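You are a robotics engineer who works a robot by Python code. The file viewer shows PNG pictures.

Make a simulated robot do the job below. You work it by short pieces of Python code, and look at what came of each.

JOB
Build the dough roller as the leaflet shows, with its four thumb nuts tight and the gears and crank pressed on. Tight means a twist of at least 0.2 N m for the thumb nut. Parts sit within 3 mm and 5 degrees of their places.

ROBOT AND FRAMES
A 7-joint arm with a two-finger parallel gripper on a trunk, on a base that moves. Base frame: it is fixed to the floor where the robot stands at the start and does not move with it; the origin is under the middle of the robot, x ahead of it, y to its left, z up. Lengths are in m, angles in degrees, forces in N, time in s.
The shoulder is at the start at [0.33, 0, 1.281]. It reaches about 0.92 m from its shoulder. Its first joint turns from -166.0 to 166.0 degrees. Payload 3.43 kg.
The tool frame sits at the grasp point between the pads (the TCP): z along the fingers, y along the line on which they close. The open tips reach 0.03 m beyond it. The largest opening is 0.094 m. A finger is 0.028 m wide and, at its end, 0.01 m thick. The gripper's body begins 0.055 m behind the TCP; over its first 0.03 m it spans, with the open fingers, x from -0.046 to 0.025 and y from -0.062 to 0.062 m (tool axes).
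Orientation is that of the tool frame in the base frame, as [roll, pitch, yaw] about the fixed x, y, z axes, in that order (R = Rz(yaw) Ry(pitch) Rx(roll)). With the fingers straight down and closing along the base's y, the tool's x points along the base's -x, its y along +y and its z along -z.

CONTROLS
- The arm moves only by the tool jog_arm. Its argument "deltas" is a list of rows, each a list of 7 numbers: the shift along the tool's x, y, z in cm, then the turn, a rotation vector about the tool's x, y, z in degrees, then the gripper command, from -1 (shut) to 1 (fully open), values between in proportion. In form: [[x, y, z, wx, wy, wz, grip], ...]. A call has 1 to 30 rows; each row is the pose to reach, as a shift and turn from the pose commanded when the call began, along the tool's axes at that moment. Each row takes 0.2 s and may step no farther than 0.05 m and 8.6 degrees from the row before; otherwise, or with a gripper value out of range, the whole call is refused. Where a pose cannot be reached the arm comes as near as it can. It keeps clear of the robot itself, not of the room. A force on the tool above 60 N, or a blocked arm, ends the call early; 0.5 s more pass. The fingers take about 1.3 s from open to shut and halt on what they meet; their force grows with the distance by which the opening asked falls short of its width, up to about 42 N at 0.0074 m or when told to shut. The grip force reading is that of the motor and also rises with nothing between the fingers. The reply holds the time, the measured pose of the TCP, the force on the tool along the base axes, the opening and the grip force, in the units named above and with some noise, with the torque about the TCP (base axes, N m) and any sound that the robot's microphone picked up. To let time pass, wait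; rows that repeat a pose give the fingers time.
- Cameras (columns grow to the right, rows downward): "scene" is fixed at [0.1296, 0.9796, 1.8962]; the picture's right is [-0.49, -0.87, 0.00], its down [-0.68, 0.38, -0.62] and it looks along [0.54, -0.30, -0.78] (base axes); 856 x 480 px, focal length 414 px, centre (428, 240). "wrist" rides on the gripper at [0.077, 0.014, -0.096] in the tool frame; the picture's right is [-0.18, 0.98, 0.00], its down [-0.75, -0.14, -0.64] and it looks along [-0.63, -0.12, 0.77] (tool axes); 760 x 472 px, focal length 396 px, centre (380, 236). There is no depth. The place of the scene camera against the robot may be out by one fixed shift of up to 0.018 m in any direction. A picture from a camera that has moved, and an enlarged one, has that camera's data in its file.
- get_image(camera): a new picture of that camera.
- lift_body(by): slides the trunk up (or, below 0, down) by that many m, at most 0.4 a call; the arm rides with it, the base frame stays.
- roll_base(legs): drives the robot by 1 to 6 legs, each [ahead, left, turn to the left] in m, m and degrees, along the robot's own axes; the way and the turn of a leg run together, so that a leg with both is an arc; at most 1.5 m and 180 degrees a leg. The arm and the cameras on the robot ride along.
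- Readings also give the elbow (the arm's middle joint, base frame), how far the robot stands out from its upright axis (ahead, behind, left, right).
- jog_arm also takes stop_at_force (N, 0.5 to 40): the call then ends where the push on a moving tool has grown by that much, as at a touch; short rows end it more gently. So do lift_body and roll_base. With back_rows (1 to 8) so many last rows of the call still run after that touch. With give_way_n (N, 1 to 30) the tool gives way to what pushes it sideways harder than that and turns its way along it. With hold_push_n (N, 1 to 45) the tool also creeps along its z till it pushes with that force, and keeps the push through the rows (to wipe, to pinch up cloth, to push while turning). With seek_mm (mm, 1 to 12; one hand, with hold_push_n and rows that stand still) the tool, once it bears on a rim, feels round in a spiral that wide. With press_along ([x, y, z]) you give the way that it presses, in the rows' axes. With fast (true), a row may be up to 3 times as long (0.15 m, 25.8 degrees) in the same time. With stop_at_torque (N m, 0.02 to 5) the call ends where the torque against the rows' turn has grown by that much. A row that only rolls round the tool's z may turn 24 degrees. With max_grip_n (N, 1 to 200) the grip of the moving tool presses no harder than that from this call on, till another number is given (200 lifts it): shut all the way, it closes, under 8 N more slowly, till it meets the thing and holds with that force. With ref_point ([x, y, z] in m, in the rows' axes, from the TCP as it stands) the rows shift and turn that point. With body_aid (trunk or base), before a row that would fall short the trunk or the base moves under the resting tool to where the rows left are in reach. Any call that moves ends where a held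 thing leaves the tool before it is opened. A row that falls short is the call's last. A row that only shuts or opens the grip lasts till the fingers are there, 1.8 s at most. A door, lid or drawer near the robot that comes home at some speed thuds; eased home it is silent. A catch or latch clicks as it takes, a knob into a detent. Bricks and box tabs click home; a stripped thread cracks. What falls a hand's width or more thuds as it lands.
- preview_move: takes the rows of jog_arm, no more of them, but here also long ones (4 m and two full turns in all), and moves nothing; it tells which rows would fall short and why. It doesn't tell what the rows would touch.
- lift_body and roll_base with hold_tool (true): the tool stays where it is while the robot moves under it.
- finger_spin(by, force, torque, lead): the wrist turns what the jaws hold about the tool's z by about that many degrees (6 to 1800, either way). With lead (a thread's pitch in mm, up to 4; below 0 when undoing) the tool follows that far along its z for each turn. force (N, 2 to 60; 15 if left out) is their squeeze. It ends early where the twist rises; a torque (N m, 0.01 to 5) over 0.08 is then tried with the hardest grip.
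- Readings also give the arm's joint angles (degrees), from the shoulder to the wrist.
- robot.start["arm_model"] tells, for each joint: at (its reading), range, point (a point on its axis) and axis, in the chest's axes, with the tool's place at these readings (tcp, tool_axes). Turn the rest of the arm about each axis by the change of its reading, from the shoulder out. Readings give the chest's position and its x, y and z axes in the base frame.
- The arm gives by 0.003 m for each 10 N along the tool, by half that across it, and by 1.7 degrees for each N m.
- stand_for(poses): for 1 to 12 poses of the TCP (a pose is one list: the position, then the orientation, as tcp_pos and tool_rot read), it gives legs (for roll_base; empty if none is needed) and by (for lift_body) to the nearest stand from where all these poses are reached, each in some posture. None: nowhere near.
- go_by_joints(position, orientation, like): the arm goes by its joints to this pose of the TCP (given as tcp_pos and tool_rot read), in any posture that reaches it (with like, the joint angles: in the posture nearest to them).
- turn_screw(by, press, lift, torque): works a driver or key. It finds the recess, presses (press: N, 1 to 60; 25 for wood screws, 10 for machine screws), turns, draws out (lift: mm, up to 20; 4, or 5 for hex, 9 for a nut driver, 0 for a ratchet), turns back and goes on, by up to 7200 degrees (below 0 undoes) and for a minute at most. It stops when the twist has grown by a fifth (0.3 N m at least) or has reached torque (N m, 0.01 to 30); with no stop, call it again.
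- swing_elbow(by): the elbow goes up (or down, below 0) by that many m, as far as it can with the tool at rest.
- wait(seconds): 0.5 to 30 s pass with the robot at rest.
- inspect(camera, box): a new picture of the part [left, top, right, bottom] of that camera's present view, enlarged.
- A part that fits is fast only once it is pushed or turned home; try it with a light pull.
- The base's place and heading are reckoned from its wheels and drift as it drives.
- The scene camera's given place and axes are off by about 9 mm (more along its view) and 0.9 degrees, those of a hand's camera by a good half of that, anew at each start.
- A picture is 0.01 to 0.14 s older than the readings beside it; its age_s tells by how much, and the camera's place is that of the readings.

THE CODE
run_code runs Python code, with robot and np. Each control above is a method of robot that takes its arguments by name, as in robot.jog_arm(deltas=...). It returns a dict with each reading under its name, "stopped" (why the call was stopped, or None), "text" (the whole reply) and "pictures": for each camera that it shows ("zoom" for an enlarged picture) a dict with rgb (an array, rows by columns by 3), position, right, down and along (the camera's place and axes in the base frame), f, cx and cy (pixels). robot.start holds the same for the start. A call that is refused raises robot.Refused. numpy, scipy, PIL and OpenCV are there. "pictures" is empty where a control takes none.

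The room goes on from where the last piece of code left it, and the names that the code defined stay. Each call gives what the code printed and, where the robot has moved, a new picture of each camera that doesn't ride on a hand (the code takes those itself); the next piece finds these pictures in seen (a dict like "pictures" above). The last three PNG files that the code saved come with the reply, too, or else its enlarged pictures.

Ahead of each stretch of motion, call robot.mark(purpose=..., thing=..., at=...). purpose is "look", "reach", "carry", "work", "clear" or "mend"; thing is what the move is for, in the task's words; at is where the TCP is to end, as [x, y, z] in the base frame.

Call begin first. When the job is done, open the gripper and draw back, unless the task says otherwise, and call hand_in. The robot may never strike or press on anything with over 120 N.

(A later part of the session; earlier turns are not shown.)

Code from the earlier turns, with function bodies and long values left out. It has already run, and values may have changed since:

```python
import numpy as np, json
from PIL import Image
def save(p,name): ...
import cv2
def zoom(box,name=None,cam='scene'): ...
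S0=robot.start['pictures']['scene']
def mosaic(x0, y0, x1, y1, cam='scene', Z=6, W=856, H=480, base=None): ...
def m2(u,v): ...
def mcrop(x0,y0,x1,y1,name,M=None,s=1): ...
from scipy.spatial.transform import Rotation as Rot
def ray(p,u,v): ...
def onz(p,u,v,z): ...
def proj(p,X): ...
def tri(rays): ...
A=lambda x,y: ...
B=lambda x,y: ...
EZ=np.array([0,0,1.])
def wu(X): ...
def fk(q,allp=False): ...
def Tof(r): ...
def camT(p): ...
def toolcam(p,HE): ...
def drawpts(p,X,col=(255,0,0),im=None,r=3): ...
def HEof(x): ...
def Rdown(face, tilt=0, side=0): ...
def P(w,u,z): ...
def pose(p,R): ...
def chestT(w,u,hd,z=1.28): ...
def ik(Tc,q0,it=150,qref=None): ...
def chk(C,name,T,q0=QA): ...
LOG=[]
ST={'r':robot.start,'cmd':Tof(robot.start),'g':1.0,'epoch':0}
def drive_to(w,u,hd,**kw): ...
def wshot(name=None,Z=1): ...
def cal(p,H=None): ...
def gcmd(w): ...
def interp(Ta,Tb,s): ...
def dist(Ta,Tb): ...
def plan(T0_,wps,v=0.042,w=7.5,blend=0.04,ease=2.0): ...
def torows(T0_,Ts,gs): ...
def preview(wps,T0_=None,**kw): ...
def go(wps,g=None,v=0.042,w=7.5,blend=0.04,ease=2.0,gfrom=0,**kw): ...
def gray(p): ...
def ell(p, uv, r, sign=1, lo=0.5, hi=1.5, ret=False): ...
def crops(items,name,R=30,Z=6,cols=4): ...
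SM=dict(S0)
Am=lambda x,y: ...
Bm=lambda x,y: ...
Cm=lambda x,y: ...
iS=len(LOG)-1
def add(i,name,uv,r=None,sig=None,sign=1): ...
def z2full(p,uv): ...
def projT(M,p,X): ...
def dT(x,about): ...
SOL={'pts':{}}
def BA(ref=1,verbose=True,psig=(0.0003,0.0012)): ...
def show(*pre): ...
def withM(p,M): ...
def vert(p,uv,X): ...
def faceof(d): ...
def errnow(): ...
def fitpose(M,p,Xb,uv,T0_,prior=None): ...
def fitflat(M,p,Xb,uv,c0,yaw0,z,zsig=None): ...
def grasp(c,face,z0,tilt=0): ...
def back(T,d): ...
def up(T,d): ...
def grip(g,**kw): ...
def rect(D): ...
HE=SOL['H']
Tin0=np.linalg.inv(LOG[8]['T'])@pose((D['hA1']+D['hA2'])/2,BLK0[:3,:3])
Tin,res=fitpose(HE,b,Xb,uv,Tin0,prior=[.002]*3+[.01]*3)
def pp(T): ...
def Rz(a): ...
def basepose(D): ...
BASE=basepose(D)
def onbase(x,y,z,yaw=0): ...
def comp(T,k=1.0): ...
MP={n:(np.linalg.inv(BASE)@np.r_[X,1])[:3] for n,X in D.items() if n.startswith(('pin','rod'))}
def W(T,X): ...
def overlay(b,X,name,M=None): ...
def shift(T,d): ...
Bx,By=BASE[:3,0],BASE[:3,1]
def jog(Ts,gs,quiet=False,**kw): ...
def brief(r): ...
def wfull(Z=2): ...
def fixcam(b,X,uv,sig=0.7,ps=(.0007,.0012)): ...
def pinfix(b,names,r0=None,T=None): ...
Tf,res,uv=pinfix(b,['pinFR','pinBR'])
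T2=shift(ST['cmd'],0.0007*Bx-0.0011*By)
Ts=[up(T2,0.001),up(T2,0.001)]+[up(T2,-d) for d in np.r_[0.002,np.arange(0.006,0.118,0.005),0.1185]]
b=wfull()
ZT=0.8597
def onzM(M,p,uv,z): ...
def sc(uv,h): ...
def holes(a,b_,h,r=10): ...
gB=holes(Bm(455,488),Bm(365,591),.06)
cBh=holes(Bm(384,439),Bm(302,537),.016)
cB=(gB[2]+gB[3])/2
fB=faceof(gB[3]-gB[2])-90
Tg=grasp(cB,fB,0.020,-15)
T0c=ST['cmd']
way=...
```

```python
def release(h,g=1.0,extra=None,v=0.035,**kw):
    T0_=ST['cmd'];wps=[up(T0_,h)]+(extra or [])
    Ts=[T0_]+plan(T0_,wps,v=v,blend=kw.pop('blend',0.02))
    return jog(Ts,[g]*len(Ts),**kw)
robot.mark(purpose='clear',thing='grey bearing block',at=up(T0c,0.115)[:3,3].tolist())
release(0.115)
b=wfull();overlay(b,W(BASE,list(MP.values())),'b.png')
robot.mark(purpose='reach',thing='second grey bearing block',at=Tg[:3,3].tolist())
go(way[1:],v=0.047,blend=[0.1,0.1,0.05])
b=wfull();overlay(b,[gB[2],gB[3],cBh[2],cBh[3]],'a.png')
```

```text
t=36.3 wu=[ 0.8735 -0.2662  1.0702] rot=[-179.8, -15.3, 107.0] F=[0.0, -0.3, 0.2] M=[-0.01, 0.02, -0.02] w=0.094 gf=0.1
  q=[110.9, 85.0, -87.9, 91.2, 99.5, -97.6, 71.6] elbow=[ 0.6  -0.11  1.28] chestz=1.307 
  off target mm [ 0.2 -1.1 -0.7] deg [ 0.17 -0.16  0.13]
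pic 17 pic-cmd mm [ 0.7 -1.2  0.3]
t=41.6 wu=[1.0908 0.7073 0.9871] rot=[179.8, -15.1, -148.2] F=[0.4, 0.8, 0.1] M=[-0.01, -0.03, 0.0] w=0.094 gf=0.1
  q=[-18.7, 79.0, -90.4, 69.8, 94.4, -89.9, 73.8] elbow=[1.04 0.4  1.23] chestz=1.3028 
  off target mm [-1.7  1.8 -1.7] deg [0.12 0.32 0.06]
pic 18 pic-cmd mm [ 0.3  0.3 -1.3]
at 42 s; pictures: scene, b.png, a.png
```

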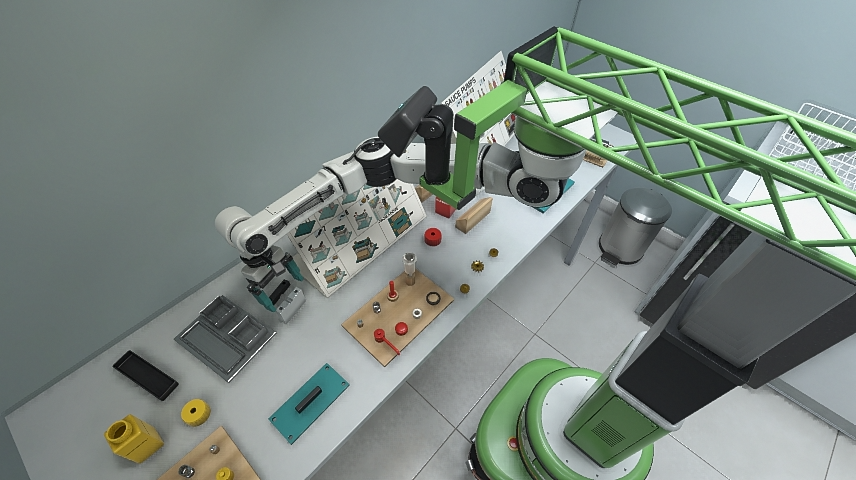

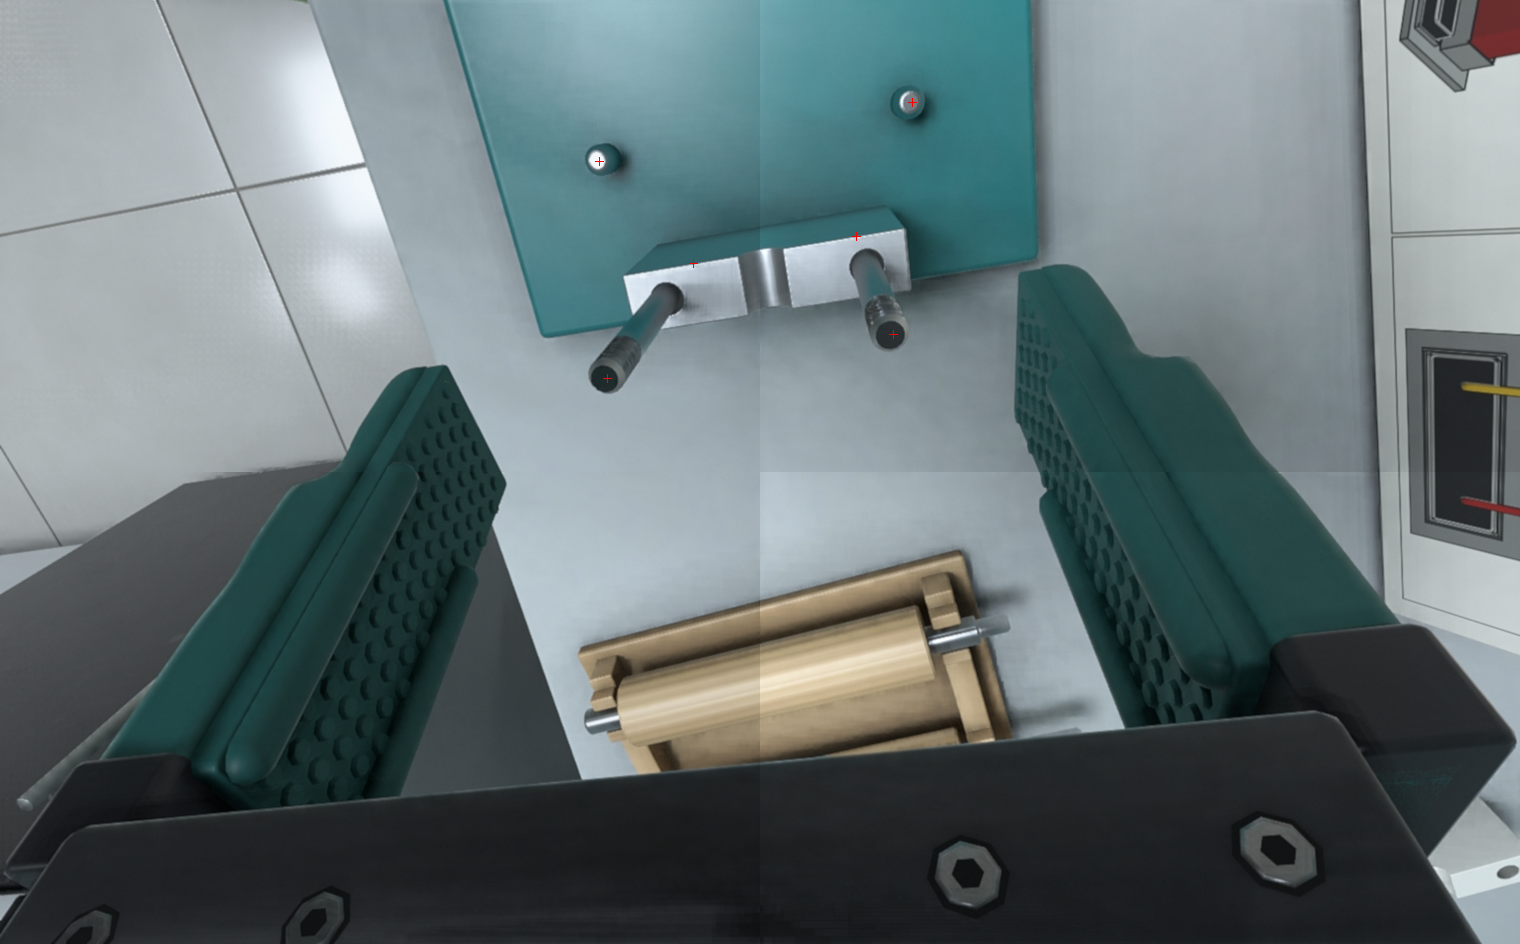

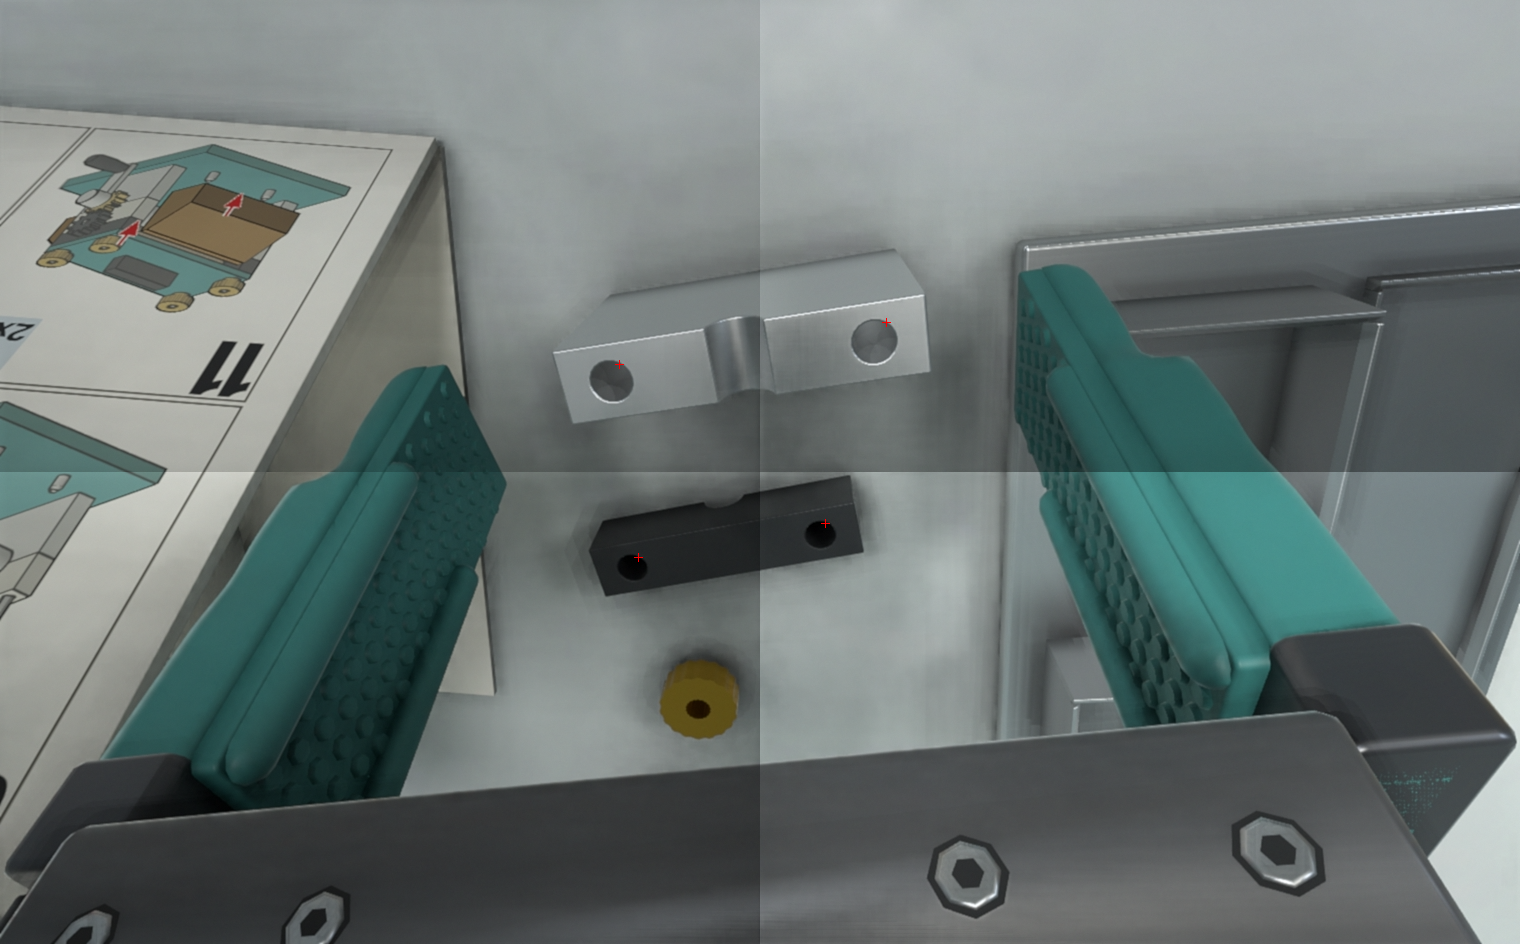

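```python
def Tc_(b): return pose(b['cmd'][:3,3],b['T'][:3,:3])
def blockX(h): return np.array([(-.03,0,0),(.03,0,0),(-.0417,-.0088,0),(-.0417,.0088,0),(.0417,.0088,0),(.0417,-.0088,0),(-.0417,.0088,-h),(.0417,.0088,-h)])
b=LOG[18]
h1=ell(b,(611,381),22,0);h2=ell(b,(874,341),23,0)
add(18,'gB1',h1,sig=.5);add(18,'gB2',h2,sig=.5);add(iS,'gB1',gB[0],sig=.5);add(iS,'gB2',gB[1],sig=.5)
add(18,'cB1',(632,567),14);add(18,'cB2',(820,534),14);add(iS,'cB1',cBh[0],sig=.5);add(iS,'cB2',cBh[1],sig=.5)
add(18,'nC',(698,709),11);add(iS,'nC',Bm(275,403),8)
add(17,'rodFR_t',(604,379),13,sig=.6);add(17,'rodBR_t',(889,335),14,sig=.6)
for i in(12,14,15,17):
    Tf,res,uv=pinfix(LOG[i],['pinFR','pinBR']);add(i,'pinFR',uv[0],sig=.7);add(i,'pinBR',uv[1],sig=.7)
uv=np.array([h1,h2,(573,423),(554,352),(924,295),(930,371),(612,295),(894,248)])
T,yw,res=fitflat(Tc_(b)@HE,b,blockX(.06),uv,cB,104,ZT+.06,0.001);print(wu(T[:3,3]),yw,res.round(1))
Tg=grasp(T[:3,3],yw-90,0.020,-15);BLK0=T
go(Tg,v=0.02)
b=wfull();overlay(b,W(T,blockX(.06)),'a.png',Tc_(b)@HE)
```

```text
[1.092  0.7032 0.9197] 103.92172007785896 [ 1.4  0.6 -0.1  1.1  0.8  0.2 -0.5 -0.3 -0.3 -1.   0.1  0.5 -1.4 -1.1 -0.3 -0.2  0. ]
t=43.0 wu=[1.0964 0.7041 0.9372] rot=[179.8, -15.0, -148.3] F=[0.1, -0.6, 0.6] M=[-0.01, -0.01, 0.03] w=0.094 gf=0.1
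  q=[-20.3, 75.2, -92.6, 64.6, 92.0, -86.1, 70.0] elbow=[1.02 0.41 1.21] chestz=1.3045 
  off target mm [-0.6  0.8 -1.7] deg [0.17 0.24 0.19]
pic 19 pic-cmd mm [ 0.2  0.5 -1.5]
at 43 s; pictures: scene, a.png
```

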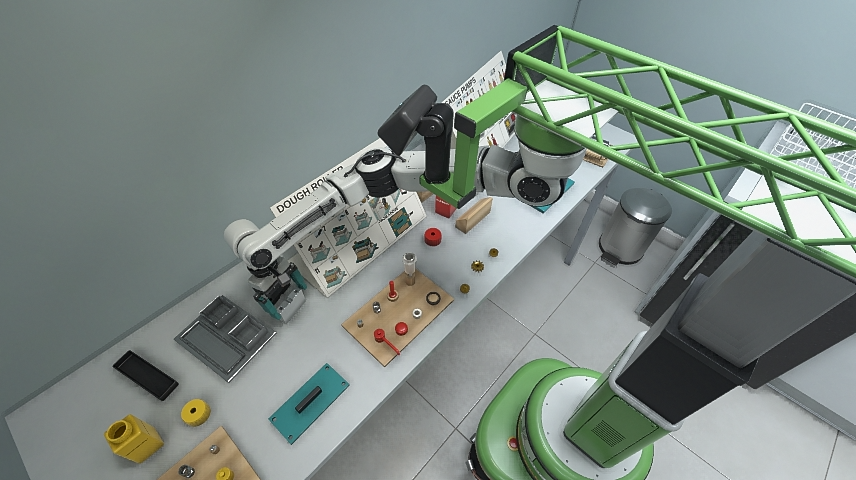

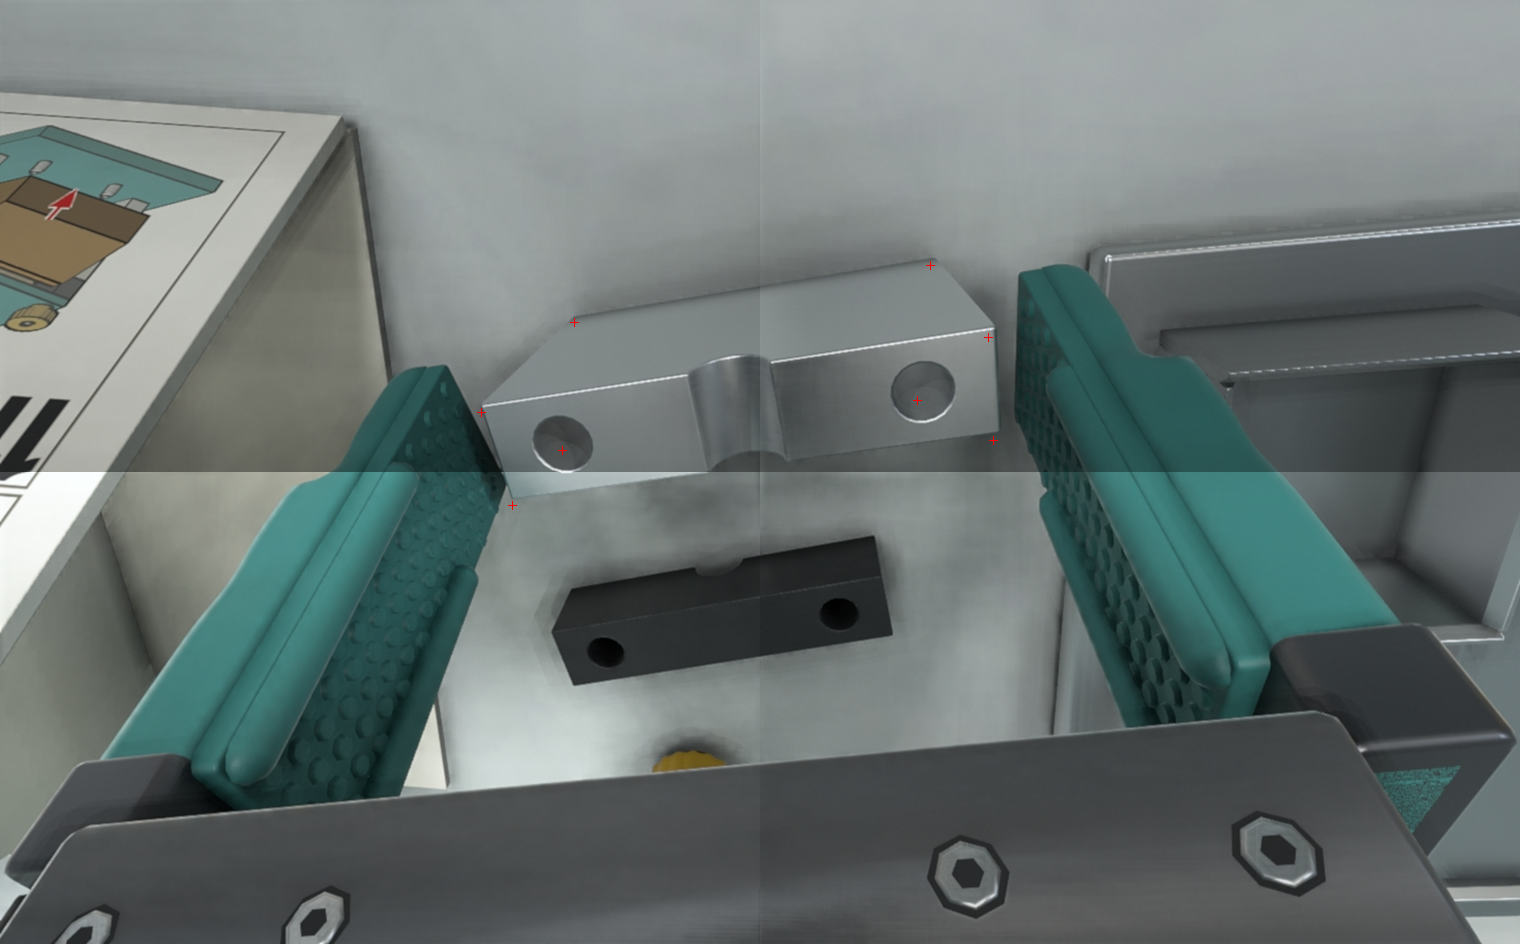

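```python
add(19,'gB1',(562,444),29,sign=0);add(19,'gB2',(923,392),32,sign=0);add(19,'cB1',(605,652),17);add(19,'cB2',(839,613),17)
grip(-1)
b=wfull();h1=ell(b,(560,445),29,0);h2=ell(b,(918,393),32,0);print(h1,h2)
Tt=onbase(0,.08,.1375+.06+.004)@np.linalg.inv(Tin)
robot.mark(purpose='carry',thing='second grey bearing block',at=up(Tt,-.1415)[:3,3].tolist())
T0c=ST['cmd']
way=[pose(P(1.07,0.69,1.105),T0c[:3,:3]),pose(P(1.04,0.30,1.115),Rdown(-30,-15)),pose(P(0.98,0.03,1.12),Rdown(-72,-15)),shift(up(Tt,0.014),By*0.052)]
go(way,v=0.045,blend=[0.06,0.1,0.08])
b=wfull();overlay(b,W(BASE,list(MP.values())),'a.png')
```

```text
t=44.2 wu=[1.0949 0.7045 0.9385] rot=[179.9, -15.0, -148.2] F=[-0.7, 0.2, 1.6] M=[0.05, 0.13, 0.06] w=0.0834 gf=41.9
  q=[-20.4, 75.3, -92.6, 64.6, 91.9, -86.4, 70.1] elbow=[1.02 0.4  1.21] chestz=1.3045 ['mean force: [-0.42, -0.25, 0.86]']
  off target mm [-2.1  1.1 -0.4] deg [0.09 0.18 0.32]
pic 20 pic-cmd mm [ 0.8  0.3 -1.8]
[559.9122 446.383 ] [918.4825 393.8368]
t=49.4 wu=[ 0.8741 -0.055   1.1115] rot=[-179.8, -15.2, 107.0] F=[0.4, 0.2, -2.5] M=[-0.01, -0.01, 0.0] w=0.0834 gf=42.3
  q=[122.1, 86.1, -82.1, 135.7, 107.8, -94.6, 105.3] elbow=[ 0.53 -0.09  1.28] chestz=1.2965 
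  off target mm [-0.9 -0.9 -1.4] deg [ 0.08 -0.19  0.13]
pic 21 pic-cmd mm [-0.8 -0.8 -1.3]
at 49 s; pictures: scene, a.png
```

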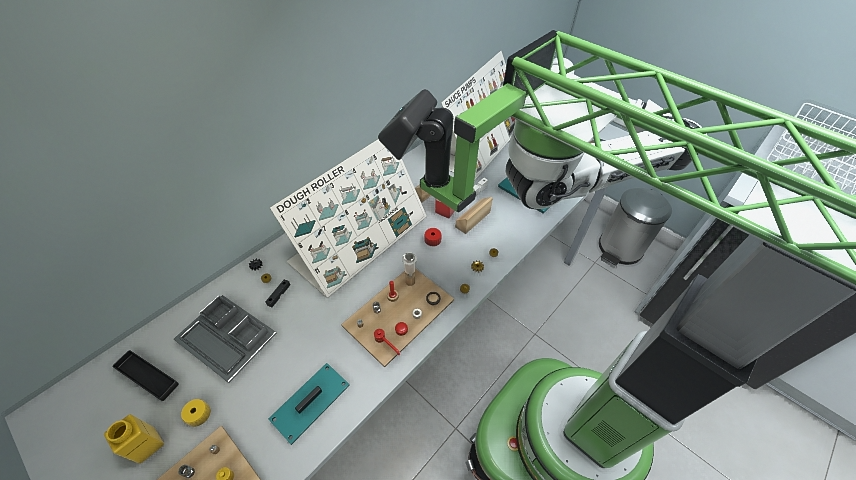

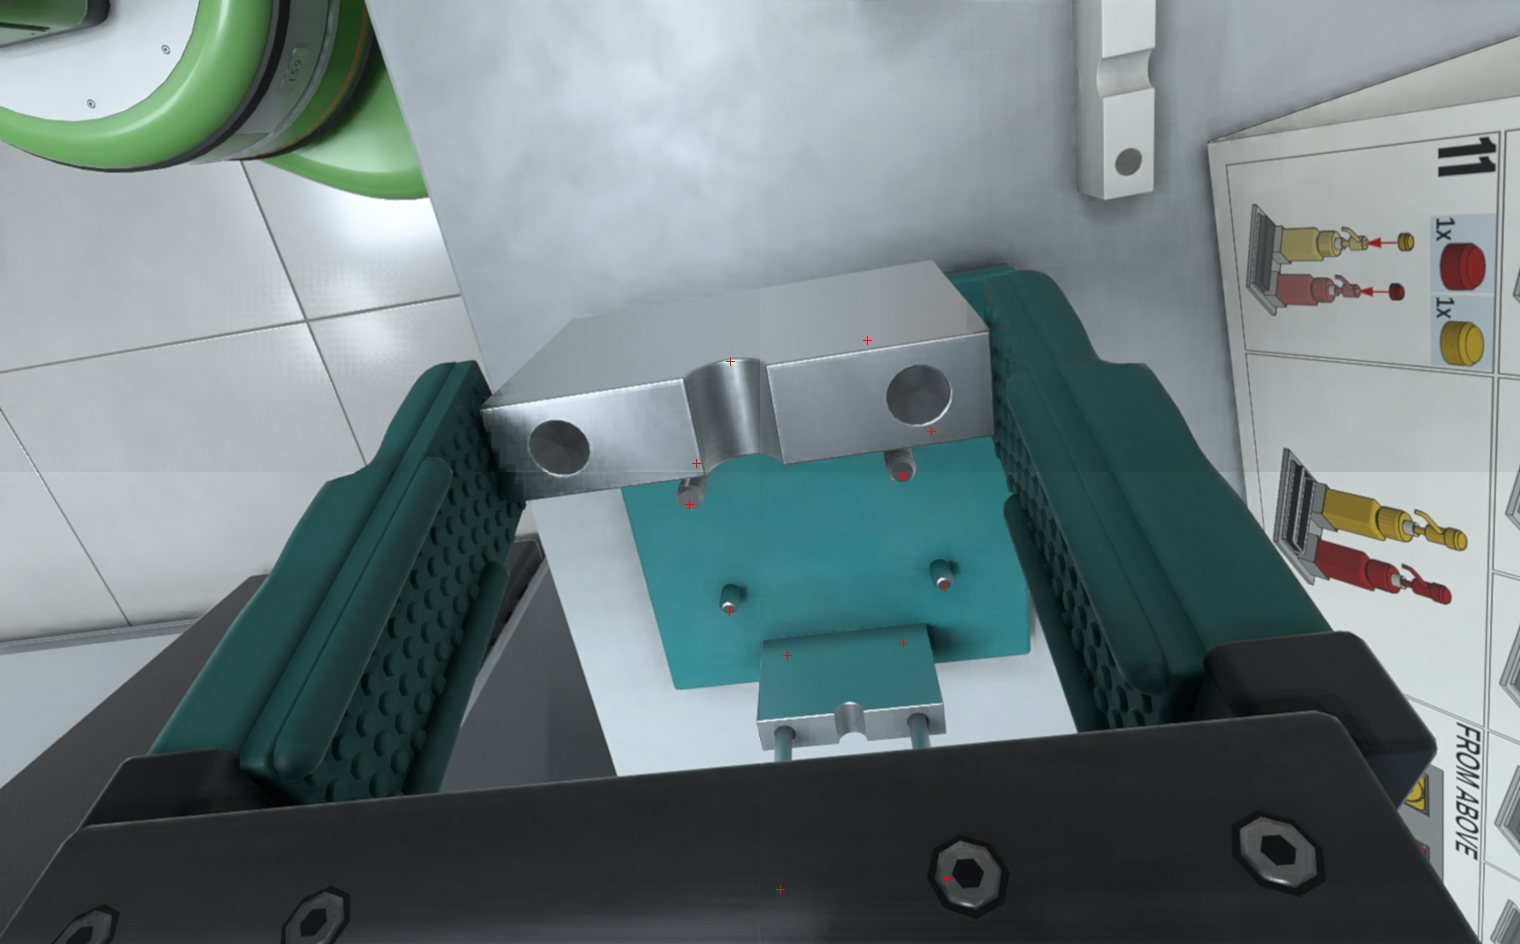

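```python
b=LOG[21]
items=[('rodFL_t',(689,498)),('rodBL_t',(902,471)),('pinFR',(729,606)),('pinBR',(944,583))]
crops([(b,uv) for n,uv in items],'a.png',R=20,Z=9,cols=4)
h1=ell(b,(560,447),29,0);h2=ell(b,(919,395),32,0);print(h1,h2)
TinA=Tin.copy()
def refit_in(b,Tref,uvref,uvnew,X):
    # small change of the part in the hand from the shift of its features
    u0=projT(HE,b,W(Tref,X));T,res=fitpose(HE,b,np.array(X,float),u0+np.array(uvnew)-np.array(uvref),Tref,prior=[.002]*3+[.004]*3);return T
Tin=refit_in(b,TinA,[(559.1,444.8),(917.3,392.4),(576,319),(933,260)],[h1,h2,(576,320),(933,261)],[(-.03,0,0),(.03,0,0),(-.0415,.0087,-.0595),(.0415,.0087,-.0595)]);print(pp(TinA),pp(Tin))
```

```text
[559.2677 446.7406] [917.8551 394.1207]
(array([ 1.29,  0.03, 19.83]), array([164.71,   0.26,  89.73])) (array([ 1.12,  0.06, 19.57]), array([164.74,   0.23,  89.73]))
at 49 s; pictures: a.png
```

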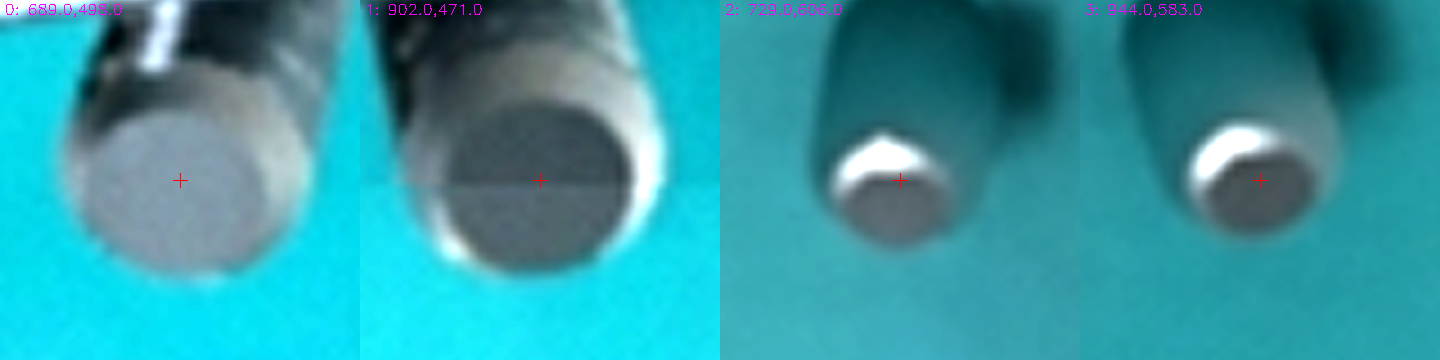

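```python
offs=[(-.8,1.6),(-.2,.8),(-.8,3.2),(0,1.2)]
for (n,uv),o in zip(items,offs): add(21,n,np.add(uv,o),sig=.6)
def locate(b,names,uv,ps=(.0015,.0012),sig=0.6):
    Tf,res=fixcam(b,W(BASE,[MP[n] if isinstance(n,str) else n for n in names]),np.array(uv,float),sig=sig,ps=ps)
    b['Tf']=Tf;print('res',res.round(1),'true-cmd mm',(wu(Tf[:3,3]-b['cmd'][:3,3])*1000).round(2),'deg',np.degrees(Rot.from_matrix(Tf[:3,:3]@b['cmd'][:3,:3].T).as_rotvec()).round(2));return Tf
def aim(b,T,krot=0.5):
    # command that brings the true pose to T, given the true-minus-commanded offset seen in picture b
    rv=Rot.from_matrix(b['Tf'][:3,:3]@b['cmd'][:3,:3].T).as_rotvec()
    return pose(T[:3,3]-(b['Tf'][:3,3]-b['cmd'][:3,3]),Rot.from_rotvec(-krot*rv).as_matrix()@T[:3,:3])
Tf=locate(b,[n for n,_ in items],[np.add(uv,o) for (n,uv),o in zip(items,offs)])
Tt=onbase(0,.08,.1375+.06+.004)@np.linalg.inv(Tin)
Ta=aim(b,Tt)
go([up(Ta,0.008),Ta],v=0.02,blend=0.008)
b=wfull();overlay(b,W(BASE,list(MP.values())),'a.png')
uvp=projT(b['T']@HE,b,W(BASE,[MP[n] for n in('rodFL_b','rodBL_b','pinFR','pinBR')]));crops([(b,uv) for uv in uvp],'b.png',R=20,Z=9,cols=4)
```

```text
res [-0.1  0.4 -0.5 -0.3  0.5 -0.5  0.6  0.4  0.1 -0.7  0.1  0.  -0.6  0.5] true-cmd mm [-1.02 -1.86 -1.08] deg [ 0.14 -0.22  0.16]
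t=50.7 wu=[ 0.8765 -0.1059  1.0998] rot=[-179.8, -15.2, 107.1] F=[0.4, 0.5, -2.1] M=[-0.01, -0.01, 0.0] w=0.0834 gf=41.7
  q=[120.9, 85.0, -83.7, 126.9, 105.0, -96.5, 97.7] elbow=[ 0.54 -0.09  1.27] chestz=1.2965 
  off target mm [ 0.9 -1.9  0. ] deg [ 0.17 -0.26  0.32]
pic 22 pic-cmd mm [-0.6 -0.8 -0.5]
at 51 s; pictures: scene, a.png, b.png
```

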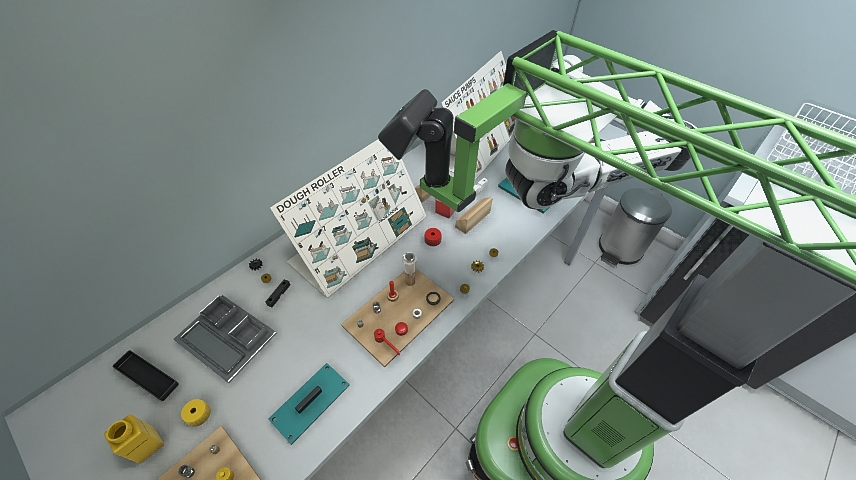

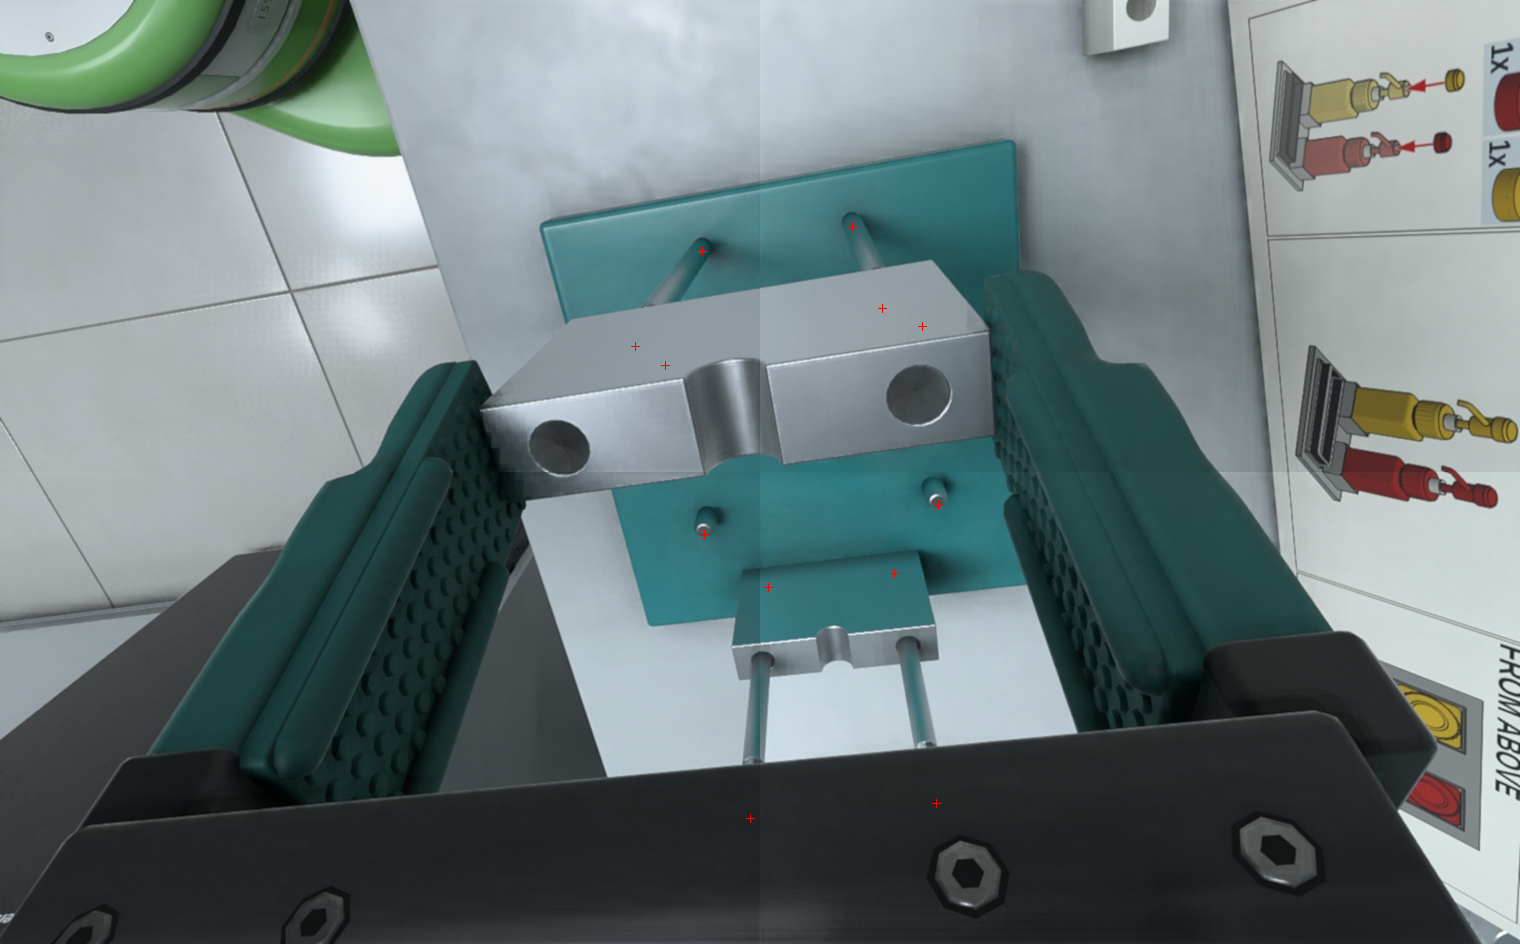

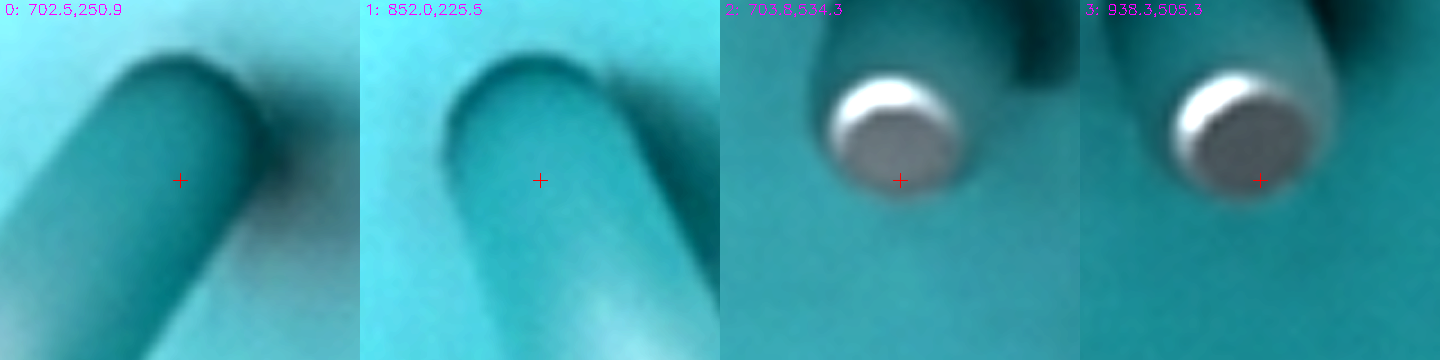

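```python
Tf=locate(b,['rodFL_b','rodBL_b','pinFR','pinBR'],uvp+[(-.7,-3.1),(-.7,-2.9),(-.6,-3.2),(-1.1,-3.8)])
def bottom(Tf,Tin,h):
    T=np.linalg.inv(BASE)@Tf@Tin;return (W(T,[[-.03,0,-h],[.03,0,-h]])*1000).round(2),pp(T)[1]
bt=bottom(Tf,Tin,.06);print(bt)
e=bt[0].mean(0)/1000-[0,.08,0]
T2=shift(ST['cmd'],-e[0]*Bx-e[1]*By)
d_end=e[2]+0.001
ds=np.r_[0.002,np.arange(0.006,d_end-0.002,0.005),d_end];print(len(ds))
Ts=[up(T2,-d) for d in ds]
r=jog(Ts,[-1]*len(Ts),stop_at_force=12)
b=wfull();overlay(b,W(BASE,list(MP.values())),'a.png')
print('block in base',pp(np.linalg.inv(BASE)@b['T']@Tin))
```

```text
res [ 0.2  0.  -0.4 -0.3  0.1 -0.2  0.1  0.7  0.3 -0.6  0.8 -0.2 -0.2 -0. ] true-cmd mm [-0.45 -1.77  0.73] deg [ 0.08 -0.19  0.28]
(array([[-29.34,  79.97, 143.28],
       [ 30.66,  80.17, 143.36]]), array([-0.02, -0.08,  0.2 ]))
30
t=52.9 wu=[ 0.8747 -0.1063  1.0744] rot=[-179.9, -15.1, 107.1] F=[1.0, -0.7, -2.0] M=[0.0, -0.09, -0.01] w=0.0834 gf=41.6
  q=[121.3, 82.7, -86.7, 127.0, 101.3, -95.5, 97.0] elbow=[ 0.54 -0.09  1.25] chestz=1.2964 ["stopped in row 8: the force on the tool changed by as much as was asked; the commanded pose now lies on the row's line, as far along as the tool got"]
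  off target mm [ -0.2  -2.3 119. ] deg [ 0.1  -0.39  0.29]
pic 23 pic-cmd mm [-0.1 -1.9  0.9]
block in base (array([  0.34,  79.9 , 178.27]), array([-0.12, -0.21,  0.2 ]))
at 53 s; pictures: scene, a.png
```

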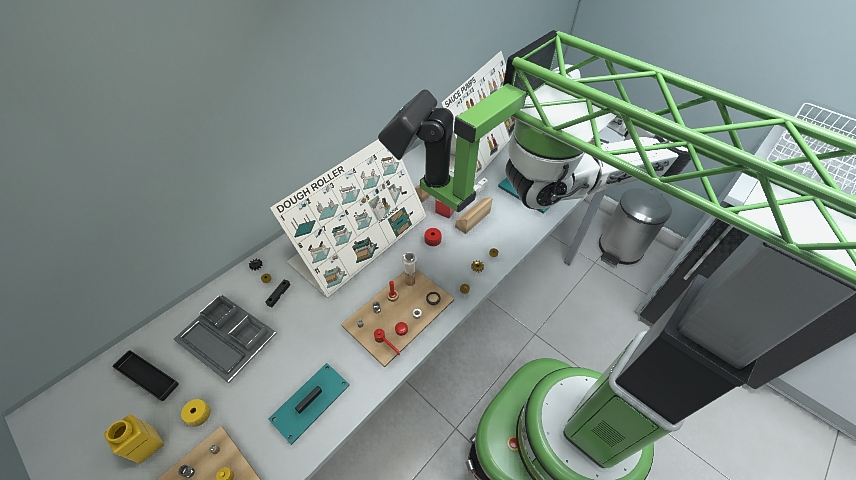

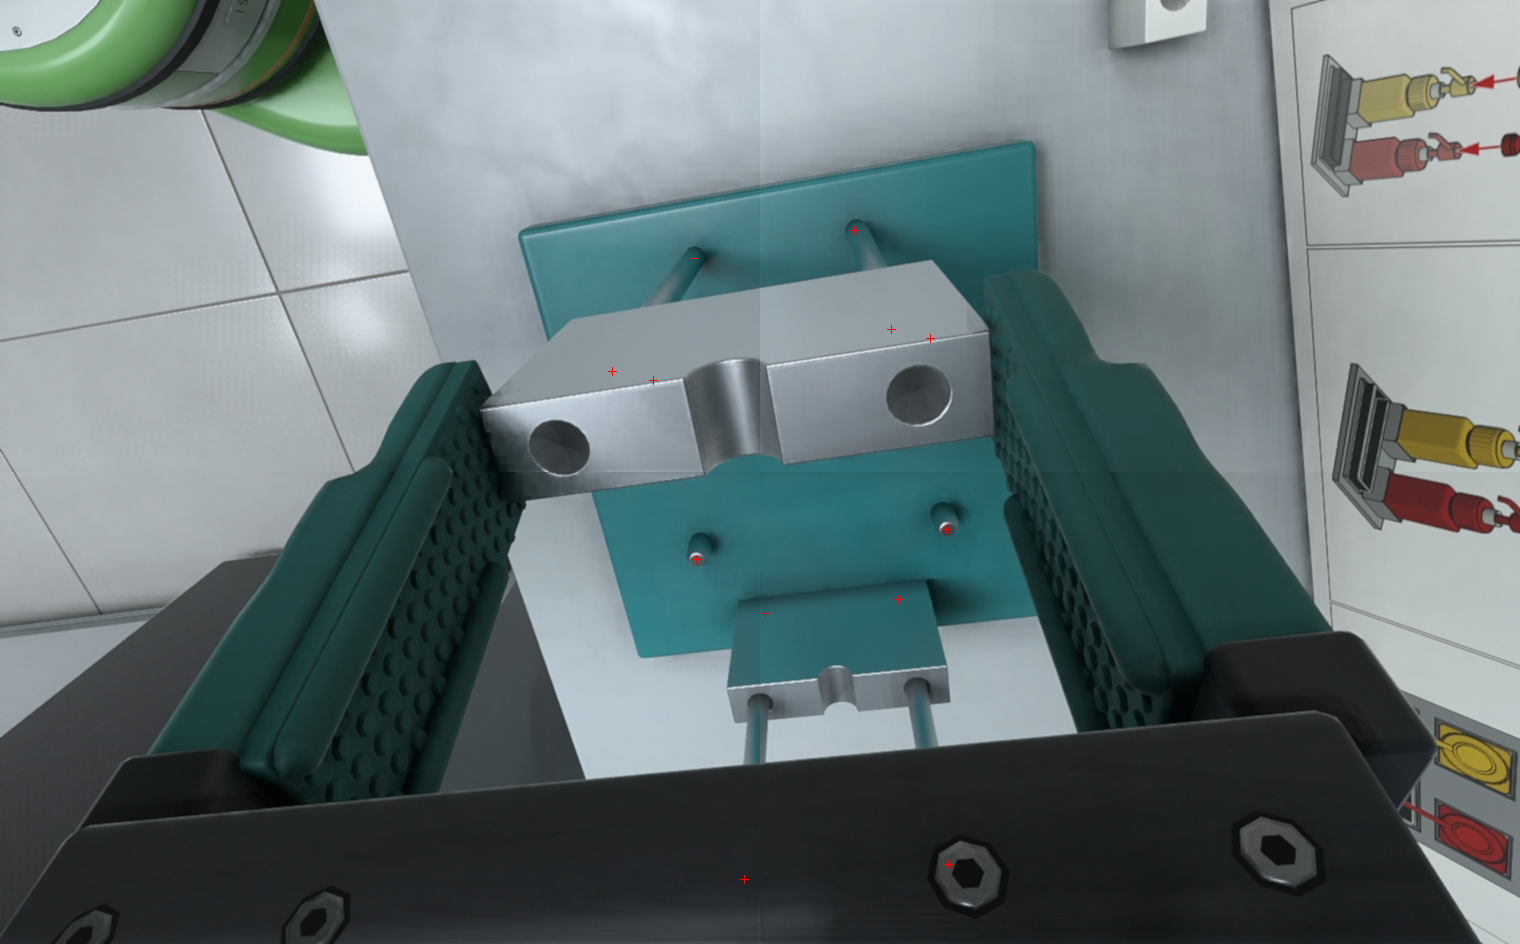

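```python
b16=LOG[16]
uv16=[ell(b16,(467,194),13,-1),ell(b16,(981,97),16,-1,lo=.7,hi=1.3)]
Tf16=locate(b16,['pinFR','pinBR'],uv16);print(bottom(Tf16,TinA,0),bottom(Tf16,TinA,.06))
def circ(c,r,n=60): a=np.linspace(0,2*np.pi,n);return np.array(c)+r*np.c_[np.cos(a),np.sin(a),0*a]
def drawcrop(b,M,curves,c,R,Z):
    t=cv2.warpAffine(b['rgb'],np.array([[Z,0,-Z*(c[0]-R)],[0,Z,-Z*(c[1]-R)]],float),(2*R*Z,2*R*Z),flags=cv2.INTER_CUBIC)
    t=np.clip((t.astype(float)-np.percentile(t,1))*255/max(40,np.percentile(t,99)-np.percentile(t,1)),0,255).astype(np.uint8)
    for X,col in curves:
        q=(projT(M,b,X)-np.array(c)+R)*Z;cv2.polylines(t,[np.round(q*8).astype(np.int32)],False,col,1,cv2.LINE_AA,3)
    return t
cur=[(W(BASE,circ([sx,-.08,z],.004)),(255,0,0)) for sx in(-.03,.03) for z in(.06,.1175)]+[(W(Tf16@TinA,circ([sx,0,0],.0051)),(255,255,0)) for sx in(-.03,.03)]
t=[drawcrop(b16,Tf16@HE,cur,c,60,4) for c in[(559,445),(918,393),(410,655),(990,585)]]
uvp=projT(b['T']@HE,b,W(BASE,[MP[n] for n in('rodFL_b','rodBL_b','pinFR','pinBR')]));crops([(b,uv) for uv in uvp],'b.png',R=20,Z=9,cols=4)
Image.fromarray(np.hstack(t)).save('a.png')
```

```text
res [-0.2 -0.2  0.2  0.3  0.4 -1.2  1.2 -0.1 -0.  -0.3] true-cmd mm [ 0.29 -1.03  3.86] deg [ 0.11 -0.36  0.09]
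(array([[-29.71, -80.01,  62.17],
       [ 30.29, -79.92,  62.56]]), array([-0.  , -0.38,  0.09])) (array([[-29.32, -80.02,   2.17],
       [ 30.68, -79.92,   2.56]]), array([-0.  , -0.38,  0.09]))
at 53 s; pictures: b.png, a.png
```

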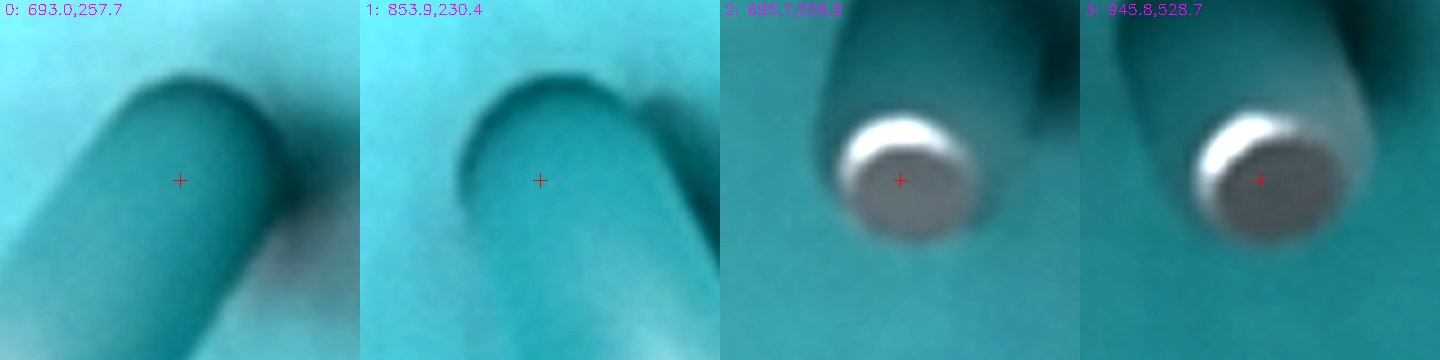

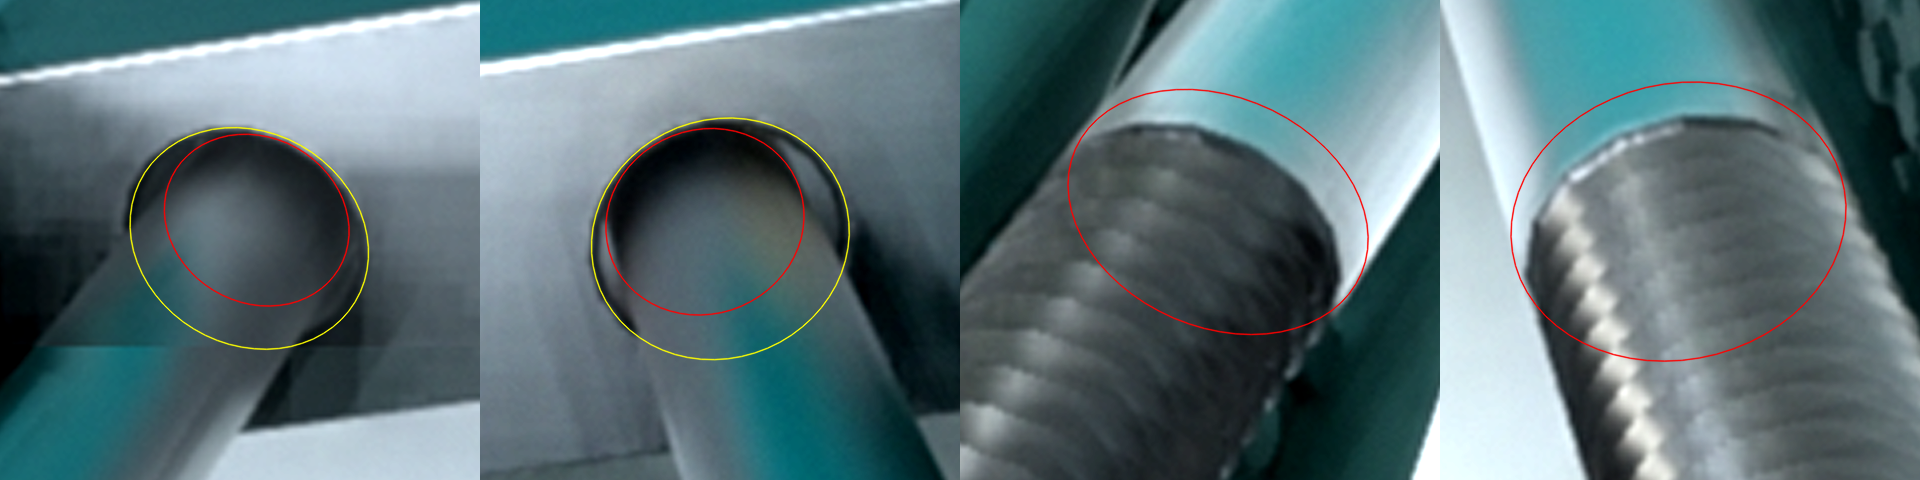

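```python
Tf=locate(b,['rodFL_b','rodBL_b','pinFR','pinBR'],uvp+[(1.2,.2),(1.8,.3),(1.1,1.7),(1.7,1.1)]);print(bottom(Tf,Tin,.06))
def seek(mm,push,dirw,n=3,g=-1,**kw):
    d=ST['cmd'][:3,:3].T@np.asarray(dirw,float)
    return jog([ST['cmd']]*n,[g]*n,seek_mm=mm,hold_push_n=push,press_along=[float(v) for v in d],**kw)
r=seek(2,8,-EZ)
b=wfull();overlay(b,W(BASE,list(MP.values())),'a.png')
print('block in base',pp(np.linalg.inv(BASE)@b['T']@Tin))
```

```text
res [-0.1  0.4 -0.1  0.  -0.1 -0.7  0.3  0.2 -0.4 -0.1 -0.7  0.1  0.  -0. ] true-cmd mm [-0.62 -1.83 -0.11] deg [ 0.02 -0.34  0.28]
(array([[-30.  ,  79.71, 117.1 ],
       [ 30.  ,  79.92, 117.32]]), array([-0.11, -0.21,  0.2 ]))
t=62.6 wu=[ 0.8763 -0.1045  0.994 ] rot=[-178.8, -15.2, 107.1] F=[0.4, 0.8, -1.7] M=[0.06, -0.44, -0.05] w=0.0834 gf=41.8
  q=[121.0, 76.1, -96.4, 124.5, 90.2, -92.7, 94.6] elbow=[ 0.54 -0.08  1.2 ] chestz=1.2965 ['mean force: [0.57, -0.54, -0.27]', 'the tool went since the first touch: [0.0017, 0.0012, -0.0803]']
  off target mm [  1.4  -0.5 -80.5] deg [-0.11  0.66  0.58]
pic 24 pic-cmd mm [-0.1 -1.  -0.7]
block in base (array([ 1.33, 80.38, 96.13]), array([0.05, 0.82, 0.42]))
at 63 s; pictures: scene, a.png
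```

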